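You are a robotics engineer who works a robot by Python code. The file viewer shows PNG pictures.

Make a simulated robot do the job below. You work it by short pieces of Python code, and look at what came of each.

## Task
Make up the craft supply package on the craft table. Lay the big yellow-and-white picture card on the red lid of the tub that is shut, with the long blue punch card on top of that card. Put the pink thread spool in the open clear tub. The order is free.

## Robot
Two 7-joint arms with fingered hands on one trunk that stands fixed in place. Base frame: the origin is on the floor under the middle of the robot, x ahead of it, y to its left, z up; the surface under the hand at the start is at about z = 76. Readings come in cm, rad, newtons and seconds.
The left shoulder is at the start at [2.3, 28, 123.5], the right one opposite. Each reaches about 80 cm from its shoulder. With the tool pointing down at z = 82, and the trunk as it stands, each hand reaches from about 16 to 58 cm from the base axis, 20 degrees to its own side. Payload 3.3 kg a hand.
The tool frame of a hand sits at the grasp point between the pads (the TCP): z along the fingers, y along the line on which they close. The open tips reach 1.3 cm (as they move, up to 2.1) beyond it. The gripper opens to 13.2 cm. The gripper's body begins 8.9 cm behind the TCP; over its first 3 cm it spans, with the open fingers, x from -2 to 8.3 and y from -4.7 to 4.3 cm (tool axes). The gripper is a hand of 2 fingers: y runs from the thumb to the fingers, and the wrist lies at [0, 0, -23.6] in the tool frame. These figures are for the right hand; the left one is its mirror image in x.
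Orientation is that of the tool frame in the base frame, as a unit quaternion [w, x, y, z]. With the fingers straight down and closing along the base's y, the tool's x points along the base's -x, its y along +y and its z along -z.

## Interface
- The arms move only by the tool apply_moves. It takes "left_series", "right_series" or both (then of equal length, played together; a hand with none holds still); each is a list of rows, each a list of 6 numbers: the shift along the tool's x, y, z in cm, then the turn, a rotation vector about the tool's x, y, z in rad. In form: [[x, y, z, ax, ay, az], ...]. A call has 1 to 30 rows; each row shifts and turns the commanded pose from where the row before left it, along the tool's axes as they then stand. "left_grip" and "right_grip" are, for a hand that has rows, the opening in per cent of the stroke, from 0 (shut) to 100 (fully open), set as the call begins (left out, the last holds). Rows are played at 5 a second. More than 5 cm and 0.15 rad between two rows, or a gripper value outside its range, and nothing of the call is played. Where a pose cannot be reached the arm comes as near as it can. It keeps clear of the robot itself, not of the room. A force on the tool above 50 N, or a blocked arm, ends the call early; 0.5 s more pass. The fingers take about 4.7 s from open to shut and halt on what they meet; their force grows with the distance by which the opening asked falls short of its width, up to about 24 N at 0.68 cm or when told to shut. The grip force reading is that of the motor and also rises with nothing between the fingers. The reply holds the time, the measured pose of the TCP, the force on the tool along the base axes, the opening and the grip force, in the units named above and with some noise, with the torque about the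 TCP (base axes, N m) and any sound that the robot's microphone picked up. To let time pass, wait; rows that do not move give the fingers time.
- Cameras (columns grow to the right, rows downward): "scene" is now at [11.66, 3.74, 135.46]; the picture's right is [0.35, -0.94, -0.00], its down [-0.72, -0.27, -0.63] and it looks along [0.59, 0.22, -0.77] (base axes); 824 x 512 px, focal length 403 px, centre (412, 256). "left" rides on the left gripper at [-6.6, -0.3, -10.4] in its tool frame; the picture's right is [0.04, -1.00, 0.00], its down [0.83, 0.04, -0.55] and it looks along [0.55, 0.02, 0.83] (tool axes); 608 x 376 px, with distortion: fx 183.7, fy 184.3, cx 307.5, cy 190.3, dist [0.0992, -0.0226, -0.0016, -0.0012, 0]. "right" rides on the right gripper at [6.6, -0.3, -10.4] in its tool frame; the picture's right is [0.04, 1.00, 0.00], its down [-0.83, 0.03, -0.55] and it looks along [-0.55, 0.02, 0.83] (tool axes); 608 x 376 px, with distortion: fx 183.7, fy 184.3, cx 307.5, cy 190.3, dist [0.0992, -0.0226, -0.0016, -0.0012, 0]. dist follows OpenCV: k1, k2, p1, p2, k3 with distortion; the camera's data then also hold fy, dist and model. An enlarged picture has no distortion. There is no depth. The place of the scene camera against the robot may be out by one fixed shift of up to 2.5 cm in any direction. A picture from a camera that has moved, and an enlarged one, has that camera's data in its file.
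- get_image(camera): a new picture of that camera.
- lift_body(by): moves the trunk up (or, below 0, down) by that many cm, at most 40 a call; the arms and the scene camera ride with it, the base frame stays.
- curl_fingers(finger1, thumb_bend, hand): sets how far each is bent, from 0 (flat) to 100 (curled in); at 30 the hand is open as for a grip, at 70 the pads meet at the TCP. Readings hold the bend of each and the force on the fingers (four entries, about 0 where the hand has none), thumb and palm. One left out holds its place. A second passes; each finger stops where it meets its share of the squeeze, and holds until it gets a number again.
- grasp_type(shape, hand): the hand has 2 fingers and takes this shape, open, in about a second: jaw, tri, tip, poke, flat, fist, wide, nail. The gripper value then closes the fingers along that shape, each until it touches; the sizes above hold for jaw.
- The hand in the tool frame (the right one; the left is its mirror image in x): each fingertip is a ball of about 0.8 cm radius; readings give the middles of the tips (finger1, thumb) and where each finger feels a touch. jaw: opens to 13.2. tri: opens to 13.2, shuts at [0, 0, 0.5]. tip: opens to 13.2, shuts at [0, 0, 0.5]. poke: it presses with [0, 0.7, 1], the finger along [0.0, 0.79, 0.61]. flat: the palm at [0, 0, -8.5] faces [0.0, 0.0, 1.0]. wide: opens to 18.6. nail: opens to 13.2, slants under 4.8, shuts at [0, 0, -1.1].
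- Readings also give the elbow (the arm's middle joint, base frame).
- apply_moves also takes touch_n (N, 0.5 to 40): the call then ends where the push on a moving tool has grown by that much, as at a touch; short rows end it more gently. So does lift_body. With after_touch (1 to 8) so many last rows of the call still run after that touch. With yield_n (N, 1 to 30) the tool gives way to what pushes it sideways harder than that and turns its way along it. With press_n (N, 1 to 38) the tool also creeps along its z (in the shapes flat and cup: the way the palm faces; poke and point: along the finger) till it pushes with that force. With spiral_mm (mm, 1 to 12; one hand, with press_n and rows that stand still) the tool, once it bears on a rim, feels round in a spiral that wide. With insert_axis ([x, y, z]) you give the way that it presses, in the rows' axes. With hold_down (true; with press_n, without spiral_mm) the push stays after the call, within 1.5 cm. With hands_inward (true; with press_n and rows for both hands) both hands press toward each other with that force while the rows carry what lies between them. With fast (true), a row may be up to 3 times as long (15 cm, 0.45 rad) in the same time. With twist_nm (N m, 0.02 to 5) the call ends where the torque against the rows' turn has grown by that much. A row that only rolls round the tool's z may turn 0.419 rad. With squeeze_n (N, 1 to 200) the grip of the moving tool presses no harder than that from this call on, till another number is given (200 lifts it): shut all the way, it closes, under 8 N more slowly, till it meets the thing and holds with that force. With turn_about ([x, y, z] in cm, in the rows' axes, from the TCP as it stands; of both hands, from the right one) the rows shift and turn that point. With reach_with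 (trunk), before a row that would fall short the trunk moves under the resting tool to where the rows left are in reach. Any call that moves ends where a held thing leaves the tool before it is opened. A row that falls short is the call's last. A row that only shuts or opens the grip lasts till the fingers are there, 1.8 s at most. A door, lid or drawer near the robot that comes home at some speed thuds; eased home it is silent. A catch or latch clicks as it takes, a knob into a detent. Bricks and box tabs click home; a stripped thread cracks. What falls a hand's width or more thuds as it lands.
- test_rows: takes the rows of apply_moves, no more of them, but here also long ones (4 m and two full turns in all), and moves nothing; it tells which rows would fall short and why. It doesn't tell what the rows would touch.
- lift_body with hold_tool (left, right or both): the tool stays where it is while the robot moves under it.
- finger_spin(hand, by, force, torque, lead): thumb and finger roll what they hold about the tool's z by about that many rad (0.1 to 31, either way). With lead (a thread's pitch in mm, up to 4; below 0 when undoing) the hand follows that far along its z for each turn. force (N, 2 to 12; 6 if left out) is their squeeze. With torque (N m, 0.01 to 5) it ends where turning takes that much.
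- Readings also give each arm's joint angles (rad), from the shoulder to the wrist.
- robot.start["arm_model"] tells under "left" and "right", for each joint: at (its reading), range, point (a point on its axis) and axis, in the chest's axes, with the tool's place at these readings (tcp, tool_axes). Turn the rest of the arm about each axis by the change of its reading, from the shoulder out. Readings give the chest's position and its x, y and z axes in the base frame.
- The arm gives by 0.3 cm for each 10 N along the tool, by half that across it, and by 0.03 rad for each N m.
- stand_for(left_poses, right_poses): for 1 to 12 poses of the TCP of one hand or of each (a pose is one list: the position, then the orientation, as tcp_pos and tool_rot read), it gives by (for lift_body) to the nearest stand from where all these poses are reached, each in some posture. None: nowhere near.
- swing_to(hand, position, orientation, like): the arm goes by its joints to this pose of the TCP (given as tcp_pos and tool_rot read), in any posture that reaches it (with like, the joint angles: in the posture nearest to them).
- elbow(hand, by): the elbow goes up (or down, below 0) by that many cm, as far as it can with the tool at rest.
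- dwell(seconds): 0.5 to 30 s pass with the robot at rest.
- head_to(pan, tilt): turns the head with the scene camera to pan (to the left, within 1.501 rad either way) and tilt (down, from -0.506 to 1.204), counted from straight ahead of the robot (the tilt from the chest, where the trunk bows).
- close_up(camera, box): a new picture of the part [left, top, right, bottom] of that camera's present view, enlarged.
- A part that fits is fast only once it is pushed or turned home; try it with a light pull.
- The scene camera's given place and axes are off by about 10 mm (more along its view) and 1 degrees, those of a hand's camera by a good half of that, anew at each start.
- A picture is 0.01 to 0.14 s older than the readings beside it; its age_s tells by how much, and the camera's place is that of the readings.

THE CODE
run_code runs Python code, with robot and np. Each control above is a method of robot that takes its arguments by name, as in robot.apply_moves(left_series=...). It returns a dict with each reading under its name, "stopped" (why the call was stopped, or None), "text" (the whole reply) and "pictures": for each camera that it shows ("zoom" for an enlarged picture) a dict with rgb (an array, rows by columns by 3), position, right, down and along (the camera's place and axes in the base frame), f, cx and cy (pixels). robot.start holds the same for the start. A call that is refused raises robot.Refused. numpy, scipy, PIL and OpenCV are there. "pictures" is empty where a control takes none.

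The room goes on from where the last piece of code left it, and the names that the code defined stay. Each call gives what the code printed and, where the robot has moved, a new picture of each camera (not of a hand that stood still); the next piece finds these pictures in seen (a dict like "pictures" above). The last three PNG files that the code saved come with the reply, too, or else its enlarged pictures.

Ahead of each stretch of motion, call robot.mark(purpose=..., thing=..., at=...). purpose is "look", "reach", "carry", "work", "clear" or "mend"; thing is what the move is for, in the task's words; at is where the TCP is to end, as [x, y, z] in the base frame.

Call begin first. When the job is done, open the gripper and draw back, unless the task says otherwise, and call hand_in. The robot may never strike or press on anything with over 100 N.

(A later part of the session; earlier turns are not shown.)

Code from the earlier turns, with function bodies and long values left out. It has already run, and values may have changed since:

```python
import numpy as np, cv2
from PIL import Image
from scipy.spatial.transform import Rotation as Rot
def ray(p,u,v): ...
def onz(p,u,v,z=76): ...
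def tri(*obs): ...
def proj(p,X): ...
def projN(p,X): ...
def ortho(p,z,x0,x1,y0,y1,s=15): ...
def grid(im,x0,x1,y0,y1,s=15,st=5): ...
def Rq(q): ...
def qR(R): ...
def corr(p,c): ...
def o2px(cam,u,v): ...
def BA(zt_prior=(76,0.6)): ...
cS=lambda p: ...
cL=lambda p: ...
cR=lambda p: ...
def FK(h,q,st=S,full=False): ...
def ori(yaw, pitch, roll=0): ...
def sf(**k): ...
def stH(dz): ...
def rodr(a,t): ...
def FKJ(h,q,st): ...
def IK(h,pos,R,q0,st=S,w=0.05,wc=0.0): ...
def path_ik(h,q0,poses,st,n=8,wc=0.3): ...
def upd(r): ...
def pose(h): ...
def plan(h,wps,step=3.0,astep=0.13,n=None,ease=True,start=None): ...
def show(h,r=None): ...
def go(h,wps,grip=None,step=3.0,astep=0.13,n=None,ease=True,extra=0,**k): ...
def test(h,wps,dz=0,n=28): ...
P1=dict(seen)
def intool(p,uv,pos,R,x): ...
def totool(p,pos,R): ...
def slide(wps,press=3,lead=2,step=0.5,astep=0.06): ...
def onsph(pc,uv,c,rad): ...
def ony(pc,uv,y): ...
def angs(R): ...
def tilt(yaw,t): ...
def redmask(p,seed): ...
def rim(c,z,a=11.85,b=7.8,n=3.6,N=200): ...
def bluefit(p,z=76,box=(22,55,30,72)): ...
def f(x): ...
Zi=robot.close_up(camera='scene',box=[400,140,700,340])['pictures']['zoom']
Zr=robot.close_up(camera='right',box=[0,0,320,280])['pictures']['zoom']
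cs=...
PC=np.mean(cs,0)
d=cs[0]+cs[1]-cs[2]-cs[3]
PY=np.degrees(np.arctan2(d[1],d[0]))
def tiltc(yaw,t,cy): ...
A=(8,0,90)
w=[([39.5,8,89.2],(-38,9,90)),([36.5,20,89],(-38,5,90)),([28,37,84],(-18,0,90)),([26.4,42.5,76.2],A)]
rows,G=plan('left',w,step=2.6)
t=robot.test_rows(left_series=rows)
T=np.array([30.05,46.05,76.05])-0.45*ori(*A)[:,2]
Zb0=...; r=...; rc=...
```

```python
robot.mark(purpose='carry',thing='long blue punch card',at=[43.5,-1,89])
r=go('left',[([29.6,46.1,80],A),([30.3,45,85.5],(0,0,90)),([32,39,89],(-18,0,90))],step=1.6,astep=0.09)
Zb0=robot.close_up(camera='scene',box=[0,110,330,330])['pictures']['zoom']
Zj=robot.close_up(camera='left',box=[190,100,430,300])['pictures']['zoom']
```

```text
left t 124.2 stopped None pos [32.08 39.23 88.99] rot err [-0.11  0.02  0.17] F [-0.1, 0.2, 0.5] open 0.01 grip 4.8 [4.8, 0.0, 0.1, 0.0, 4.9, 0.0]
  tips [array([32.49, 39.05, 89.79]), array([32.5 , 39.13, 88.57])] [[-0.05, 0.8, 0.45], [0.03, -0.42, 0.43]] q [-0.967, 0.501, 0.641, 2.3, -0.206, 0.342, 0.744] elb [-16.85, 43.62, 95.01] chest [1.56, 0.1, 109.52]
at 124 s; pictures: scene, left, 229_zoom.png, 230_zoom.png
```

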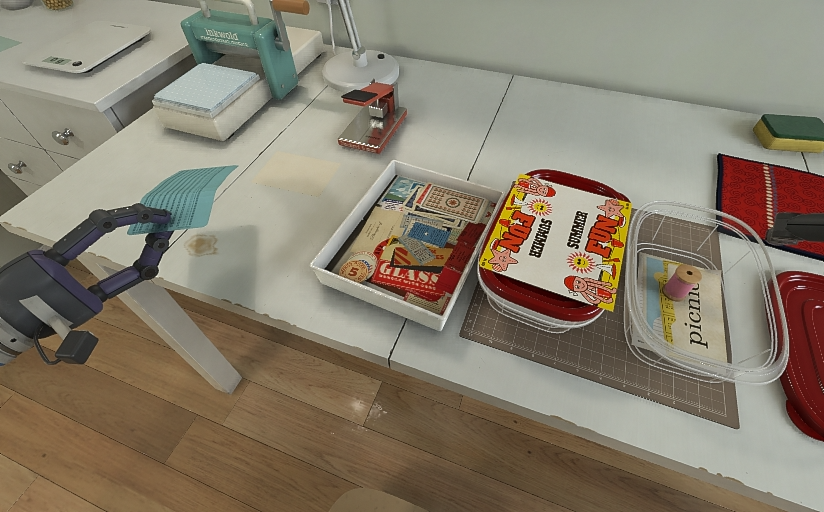

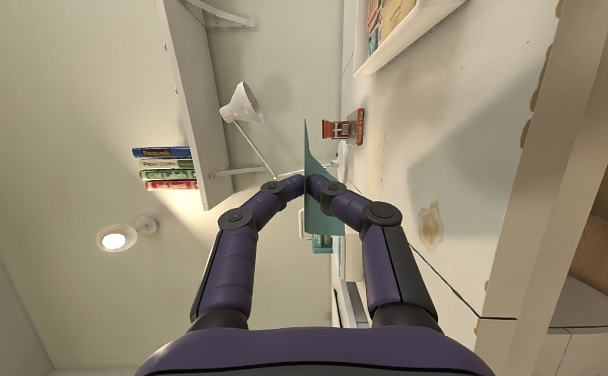

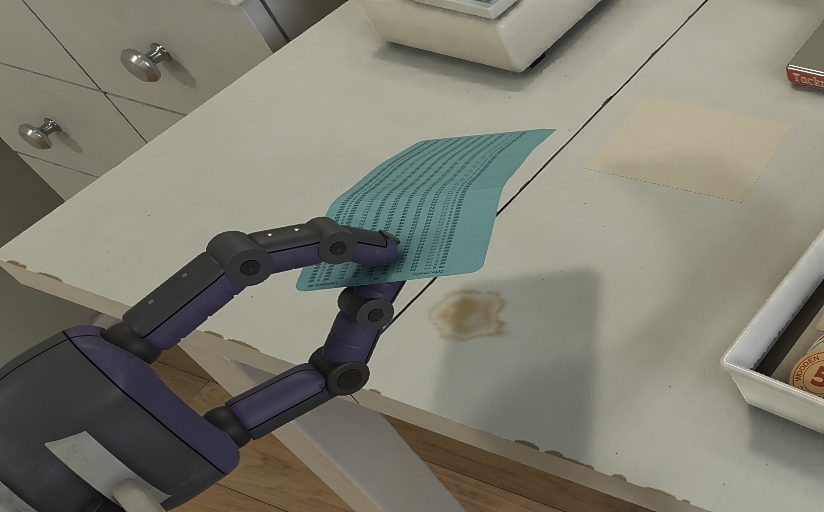

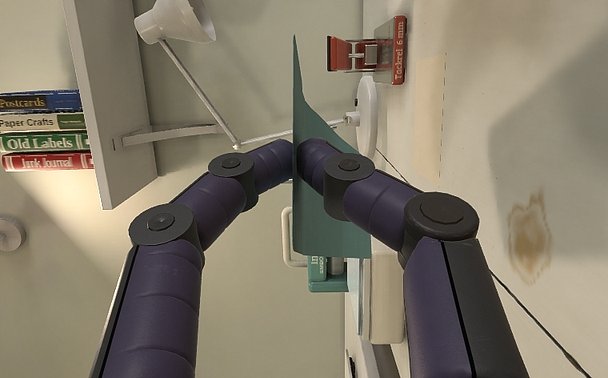

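```python
p,R=pose('left');pin=p+R@[0,0.15,.44]
fl=tri((cS(Zb0),418,140),(cL(Zj),369,257));print(pin,fl,tri((cS(Zb0),297,289),(cL(Zj),293,250)),tri((cS(Zb0),482,270),(cL(Zj),295,35)))
sag=pin[2]-fl[0][2];print('sag',sag)
a=np.radians(PY);u=np.array([np.cos(a),np.sin(a),0]);v=np.array([-u[1],u[0],0])
py=8-55.3+PY;H=PC-7.2*u+0.5*v;H[2]=83.9+max(sag,5.5)+2.3
T=H-ori(py,0,90)@[0,0.15,.44];print(T,py)
w=[([38,22,T[2]],(-38,0,90)),(T,(py,0,90))]
rows,G=plan('left',w,step=2.2);t=robot.test_rows(left_series=rows);print(t['text'],len(rows))
if 'every row is in reach' in t['text'] and sag<10:
    r=go('left',w,step=2.2)
    Zi=robot.close_up(camera='scene',box=[400,140,700,340])['pictures']['zoom']
    Zj=robot.close_up(camera='left',box=[200,70,500,320])['pictures']['zoom']
    Zr=robot.close_up(camera='right',box=[0,0,320,280])['pictures']['zoom']
```

```text
[32.5  39.1  89.14] (array([44.08, 49.71, 84.5 ]), [0.0, 0.0]) (array([29.49, 41.25, 89.53]), [0.07, 0.07]) (array([33.55, 34.33, 89.29]), [0.11, 0.11])
sag 4.6392991877018375
[43.44 -0.8  91.55] -51.26783309012667
every row is in reach
left fingertips at the last pose, as now bent (base frame): [[43.8, -1.4, 92.3], [43.8, -1.3, 91.1]] 21
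left t 128.8 stopped None pos [43.37 -1.1  91.46] rot err [-0.2  -0.16  0.19] F [-0.3, -0.4, 0.1] open 0.01 grip 5.3 [4.7, 0.0, 0.1, 0.0, 4.7, 0.0]
  tips [array([43.61, -1.48, 92.26]), array([43.58, -1.39, 90.88])] [[-0.05, 0.8, 0.45], [-0.02, -0.58, 0.35]] q [0.188, 0.211, -0.466, 2.107, -0.463, -0.393, 0.457] elb [9.58, 33.07, 81.29] chest [1.59, -0.03, 109.54]
at 129 s; pictures: scene, left, 234_zoom.png, 235_zoom.png, 236_zoom.png
```

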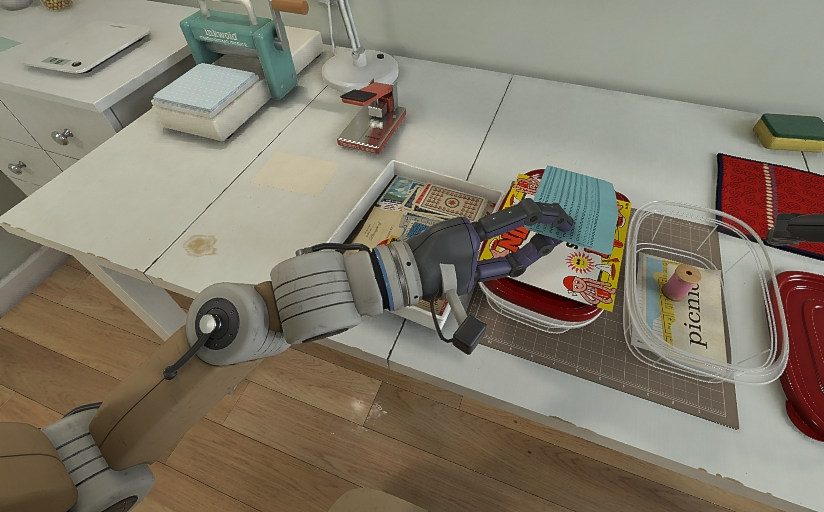

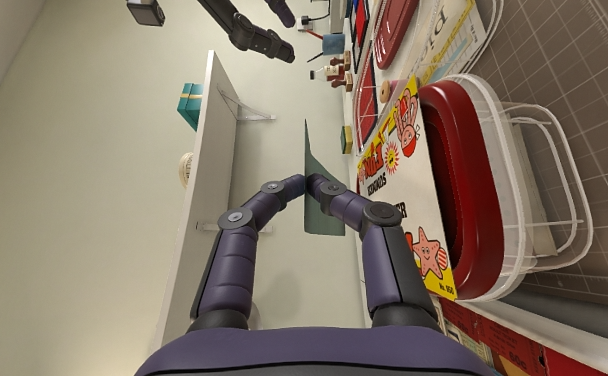

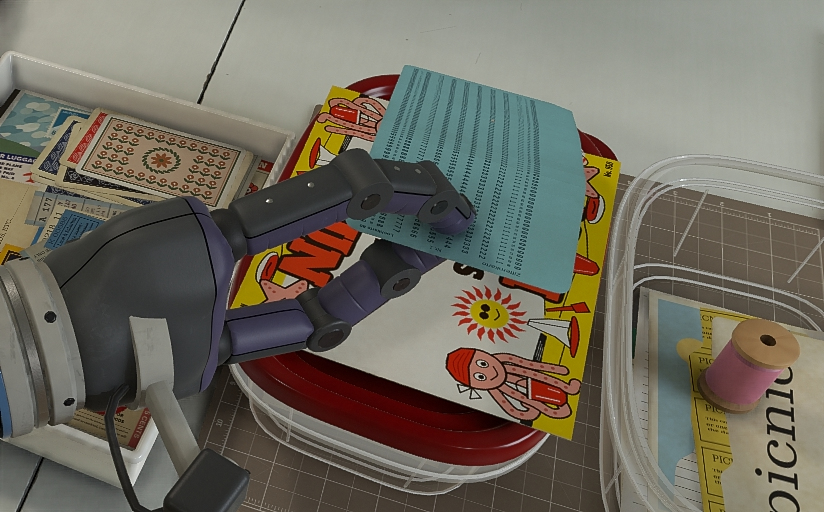

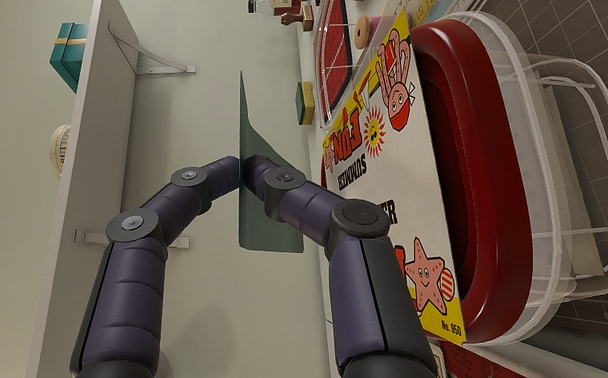

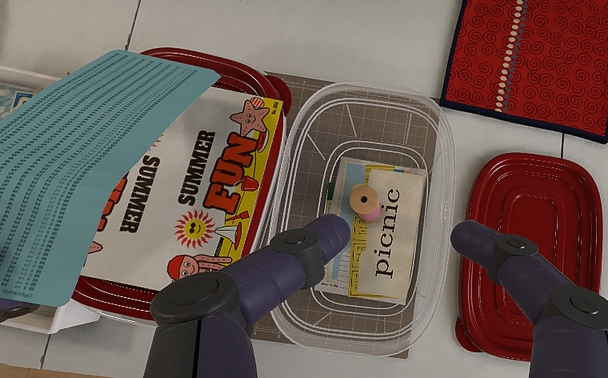

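```python
print(tri((cS(Zi),404,65),(cR(Zr),113,49)),tri((cS(Zi),569,294),(cR(Zr),68,306)))
B=tiltc(py,14,PY);H=PC-7.7*u+0.5*v;H[2]=89.2;T=H-ori(*B)@[0,0.12,.42];print(B,T)
rows,G=plan('left',[(T,B),(T-3.6*u,B)],step=0.6,astep=0.04);t=robot.test_rows(left_series=rows);print(t['text'])
if 'every row is in reach' in t['text']:
    robot.mark(purpose='carry',thing='long blue punch card',at=T.tolist())
    r=go('left',[(T,B)],step=0.4,astep=0.03,touch_n=3)
    Zi=robot.close_up(camera='scene',box=[400,140,700,340])['pictures']['zoom']
    Zj=robot.close_up(camera='left',box=[200,70,500,320])['pictures']['zoom']
    Zr=robot.close_up(camera='right',box=[0,0,320,280])['pictures']['zoom']
```

```text
(array([59.45,  1.36, 86.7 ]), [0.08, 0.08]) (array([41.73, -6.04, 91.65]), [0.02, 0.02])
(np.float64(-52.12774030303356), np.float64(9.442729483830869), np.float64(79.61660489181973)) [42.93 -0.78 89.15]
every row is in reach
left fingertips at the last pose, as now bent (base frame): [[40.0, -0.9, 89.9], [39.6, -0.8, 88.7]]
left t 131.2 stopped None pos [43.16 -0.67 88.95] rot err [ 0.31  0.01 -0.07] F [0.3, 0.3, -0.7] open 0.01 grip 5.1 [4.7, 0.1, 0.0, 0.0, 4.8, 0.0]
  tips [array([43.59, -1.07, 89.66]), array([43.22, -0.94, 88.33])] [[-0.05, 0.8, 0.45], [-0.02, -0.58, 0.35]] q [0.267, 0.253, -0.463, 2.14, -0.621, -0.569, 0.812] elb [11.39, 34.0, 82.39] chest [1.6, -0.02, 109.54]
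at 131 s; pictures: scene, left, 240_zoom.png, 241_zoom.png, 242_zoom.png
```

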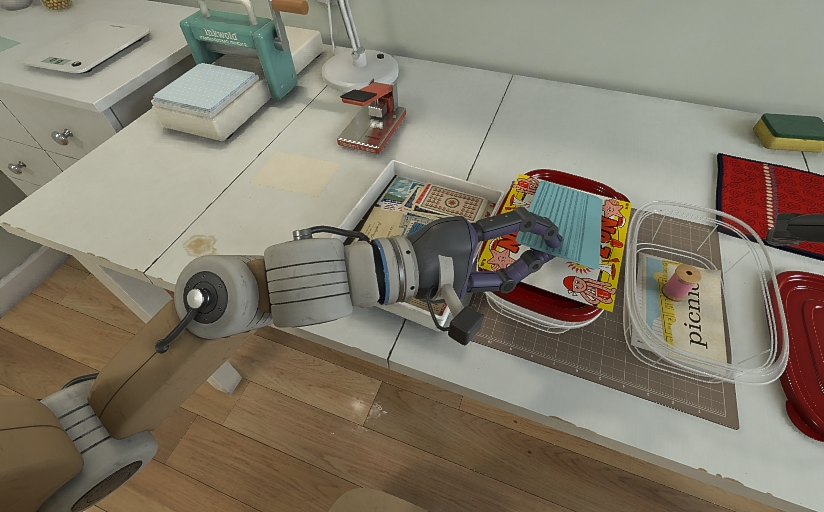

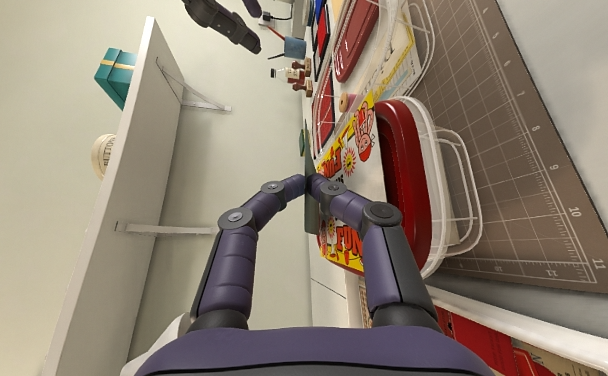

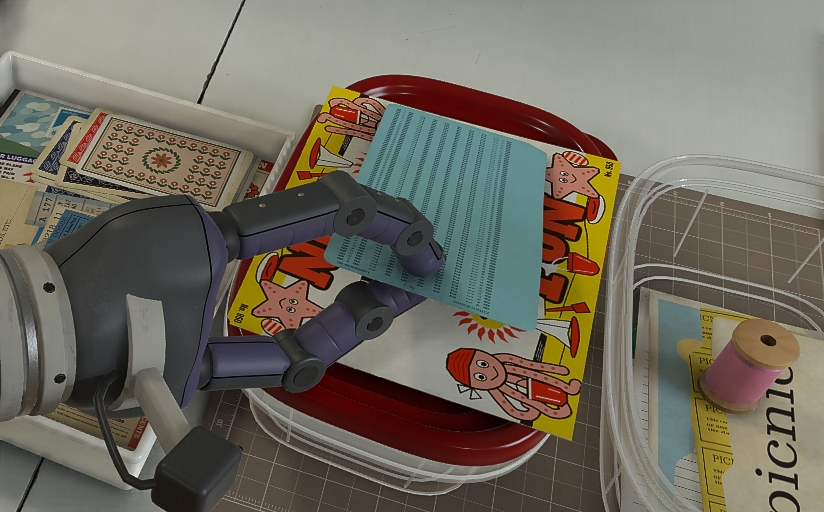

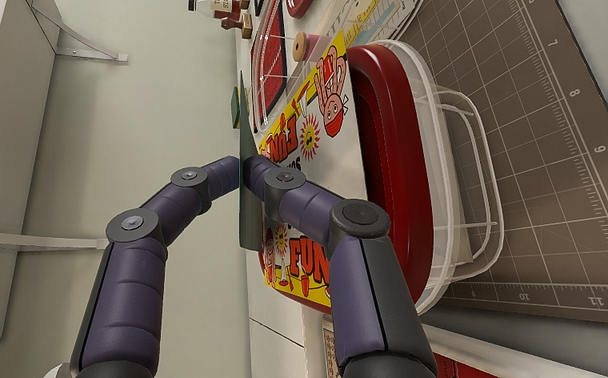

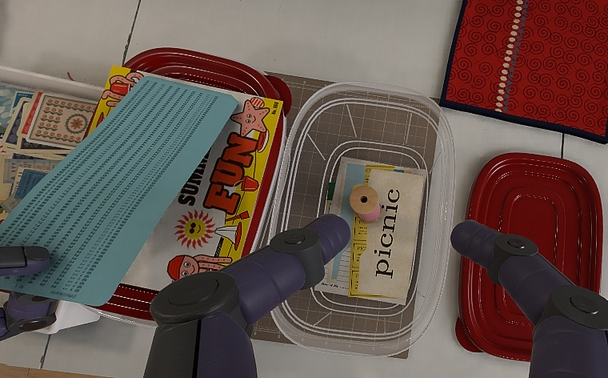

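```python
print('PIP',tri((cS(Zi),303,372),(cL(Zj),360,213)),'far left',tri((cS(Zi),388,102),(cR(Zr),143,74)))
p,R=pose('left');d=-3.7*u+[0,0,0.2]
robot.mark(purpose='clear',thing='long blue punch card',at=(p+d).tolist())
r=upd(robot.apply_moves(left_series=[[0]*6],left_grip=10));show('left',r)
r=upd(robot.apply_moves(left_series=[list(map(float,R.T@d))+[0,0,0]]));show('left',r);print(r['text'][-200:])
Zi=robot.close_up(camera='scene',box=[400,140,700,340])['pictures']['zoom']
Zj=robot.close_up(camera='left',box=[200,70,500,320])['pictures']['zoom']
Zr=robot.close_up(camera='right',box=[0,0,320,280])['pictures']['zoom']
```

```text
PIP (array([38.84,  2.07, 86.65]), [0.06, 0.06]) far left (array([59.57,  1.61, 84.1 ]), [0.1, 0.1])
left t 132.3 stopped None pos [43.18 -0.67 88.98] rot err [ 0.31  0.01 -0.07] F [-0.4, 0.4, 0.3] open 1.4 grip 0.0 [0.1, 0.0, 0.0, 0.0, 0.1, 0.0]
  tips [array([43.8 , -1.07, 90.38]), array([43.12, -1.01, 87.44])] [[-0.03, 1.52, 0.45], [0.01, -1.5, 0.49]] q [0.269, 0.255, -0.461, 2.14, -0.621, -0.569, 0.813] elb [11.39, 34.0, 82.39] chest [1.61, -0.02, 109.54]
left t 132.9 stopped None pos [39.4  -0.55 89.43] rot err [0.33 0.   0.08] F [-0.6, -0.1, 0.2] open 1.41 grip 0.0 [0.0, 0.0, 0.1, 0.0, 0.0, 0.0]
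  tips [array([40.02, -0.95, 90.83]), array([39.34, -0.89, 87.89])] [[-0.03, 1.52, 0.45], [0.01, -1.5, 0.49]] q [0.166, 0.274, -0.473, 2.278, -0.595, -0.628, 0.796] elb [8.69, 34.76, 81.57] chest [1.54, -0.02, 109.54]
unk travel left (down, up): [-37.8, 38.3]
chest position: [1.54, -0.02, 109.54]
chest axes: [[0.9979, -0.0001, -0.0649], [0.0002, 1.0, 0.0003], [0.0649, -0.0003, 0.9979]]
head pan, tilt: [0.356, 0.88]
at 133 s; pictures: scene, left, 246_zoom.png, 247_zoom.png, 248_zoom.png
```

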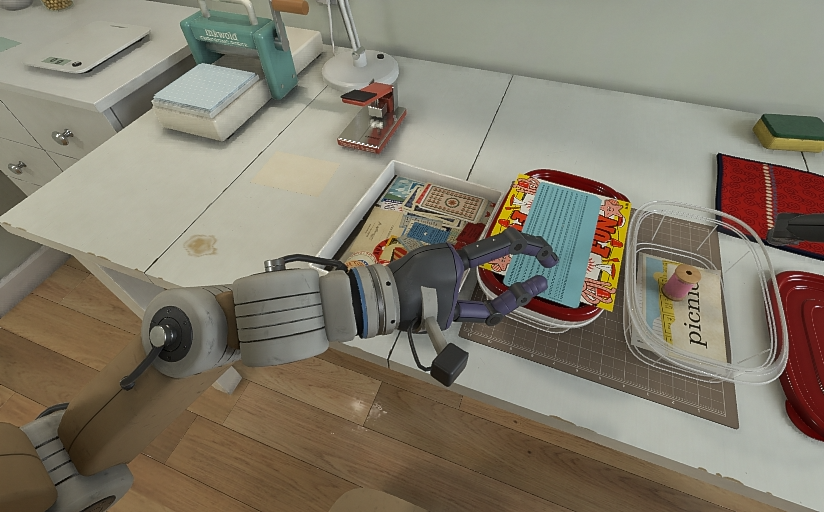

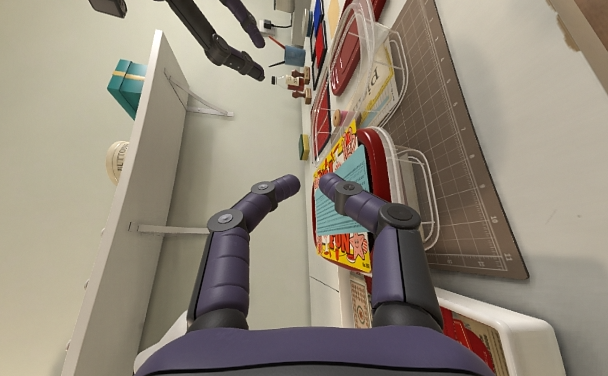

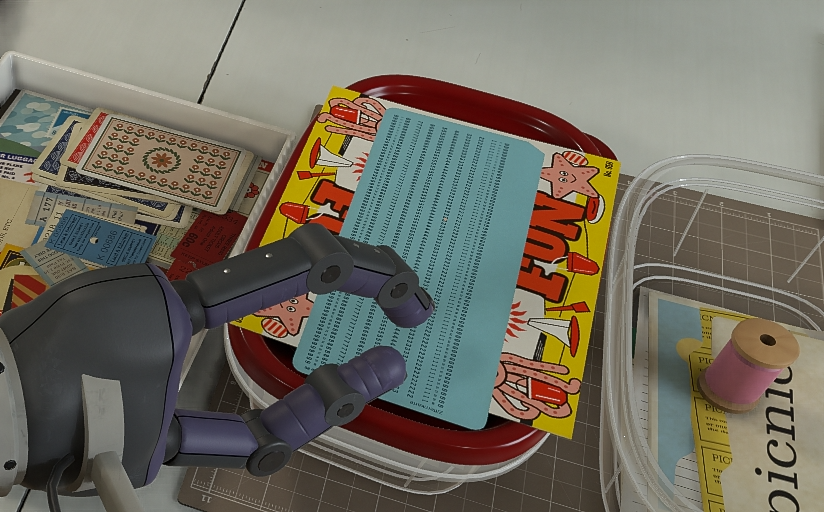

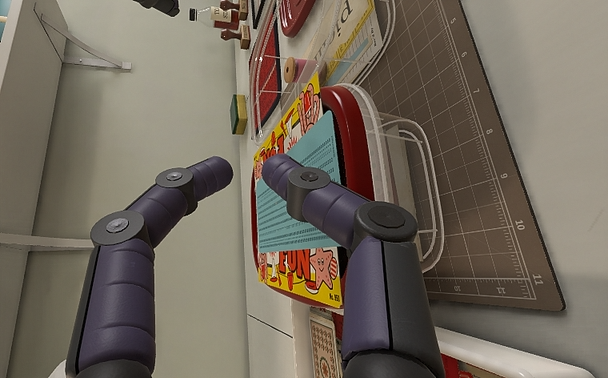

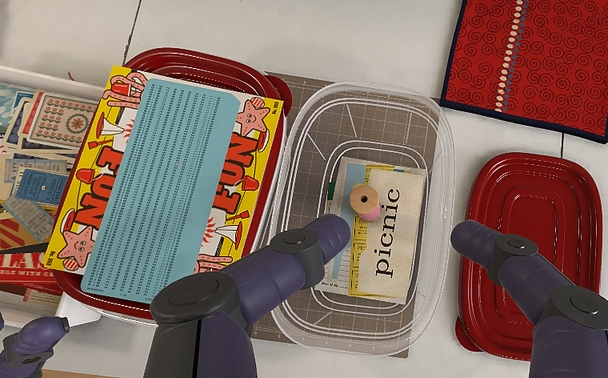

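```python
w=[([39,1.5,93],(-53,9,78)),([39,21,97],(-52,9,72))]
rows,G=plan('left',w,step=2.5);t=robot.test_rows(left_series=rows);print(t['text'])
if 'every row is in reach' in t['text']:
    robot.mark(purpose='clear',thing='long blue punch card',at=[39,21,97])
    r=go('left',w,grip=35,step=2.5)
    Zi=robot.close_up(camera='scene',box=[440,150,810,390])['pictures']['zoom']
    Zr=robot.close_up(camera='right',box=[0,0,360,280])['pictures']['zoom']
    g=robot.get_image(camera='scene')['pictures']['scene']
    bluefit(cS(Zi),83.9,(36,64,-9,8))
    Image.fromarray(np.vstack([P1['scene']['rgb'],g['rgb']])).save('o.png');Image.fromarray(Zi['rgb']).save('a.png');Image.fromarray(Zr['rgb']).save('b.png')
```

```text
every row is in reach
left fingertips at the last pose, as now bent (base frame): [[39.8, 20.8, 98.3], [38.8, 20.6, 95.5]]
left t 136.2 stopped None pos [39.   21.1  96.98] rot err [ 0.06  0.09 -0.07] F [0.1, -0.5, -0.8] open 4.63 grip 0.0 [0.0, 0.1, 0.0, 0.0, 0.0, 0.0]
  tips [array([40.28, 20.93, 99.85]), array([38.24, 20.47, 93.98])] [[-0.06, 3.11, 0.46], [-0.02, -3.12, 0.51]] q [-0.115, 0.995, 0.293, 2.407, -0.675, 0.075, 1.55] elb [3.37, 53.15, 94.17] chest [1.59, 0.16, 109.61]
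blue [49.86 -1.94] [ 8.18 18.49] 86.5 [[40.38999938964844, -5.460000038146973], [58.84000015258789, -6.579999923706055], [59.34000015258789, 1.5800000429153442], [40.880001068115234, 2.700000047683716]]
at 136 s; pictures: scene, left, o.png, a.png, b.png
```

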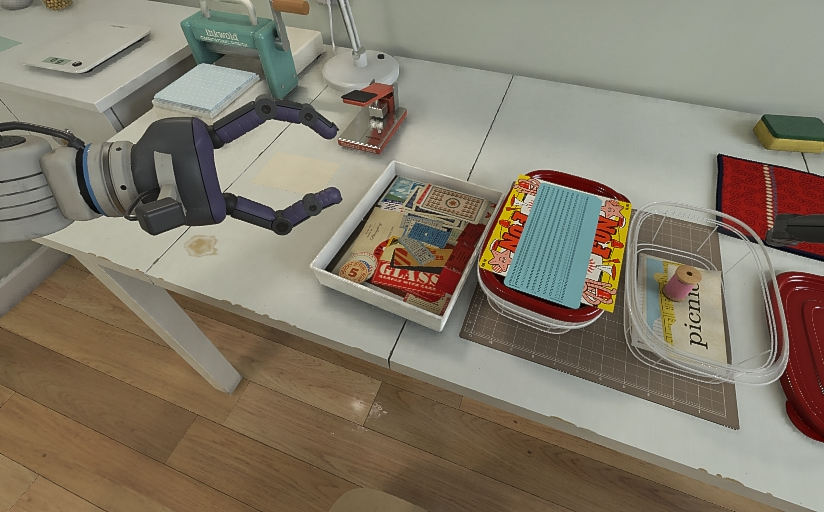

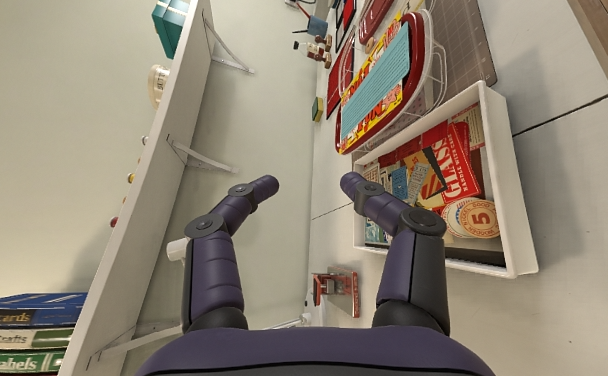

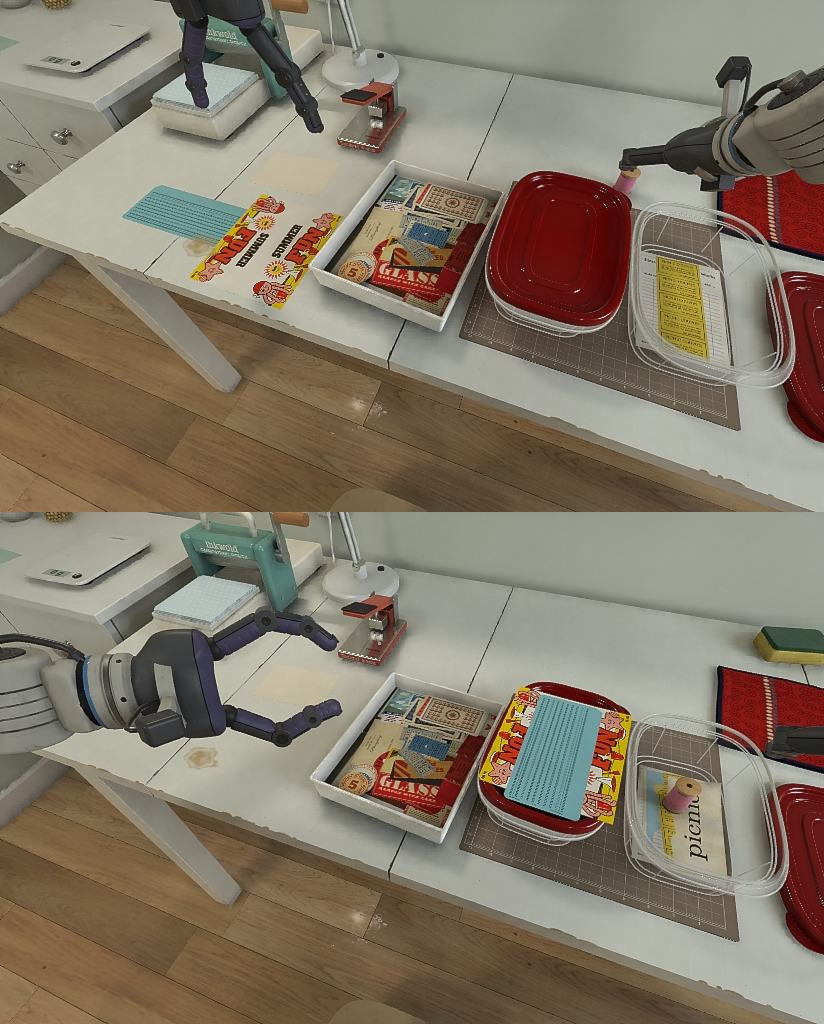

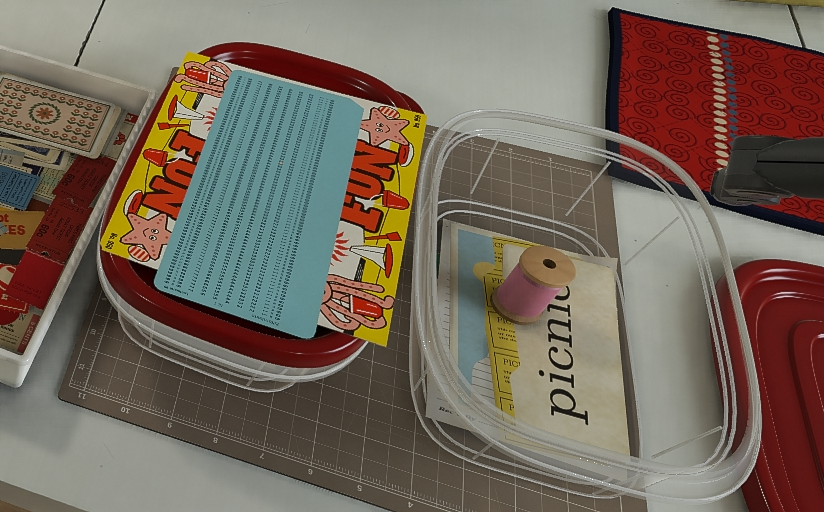

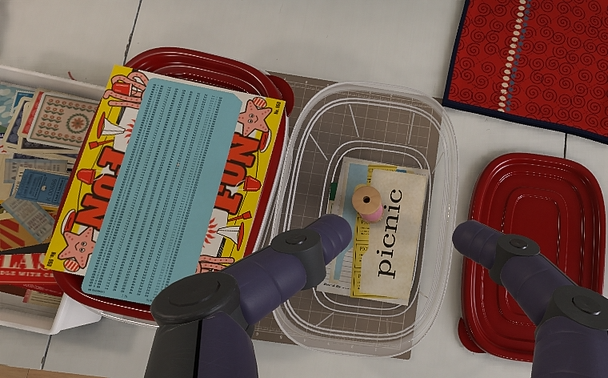

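Request:
hand_in()

```text
Handed in.
```

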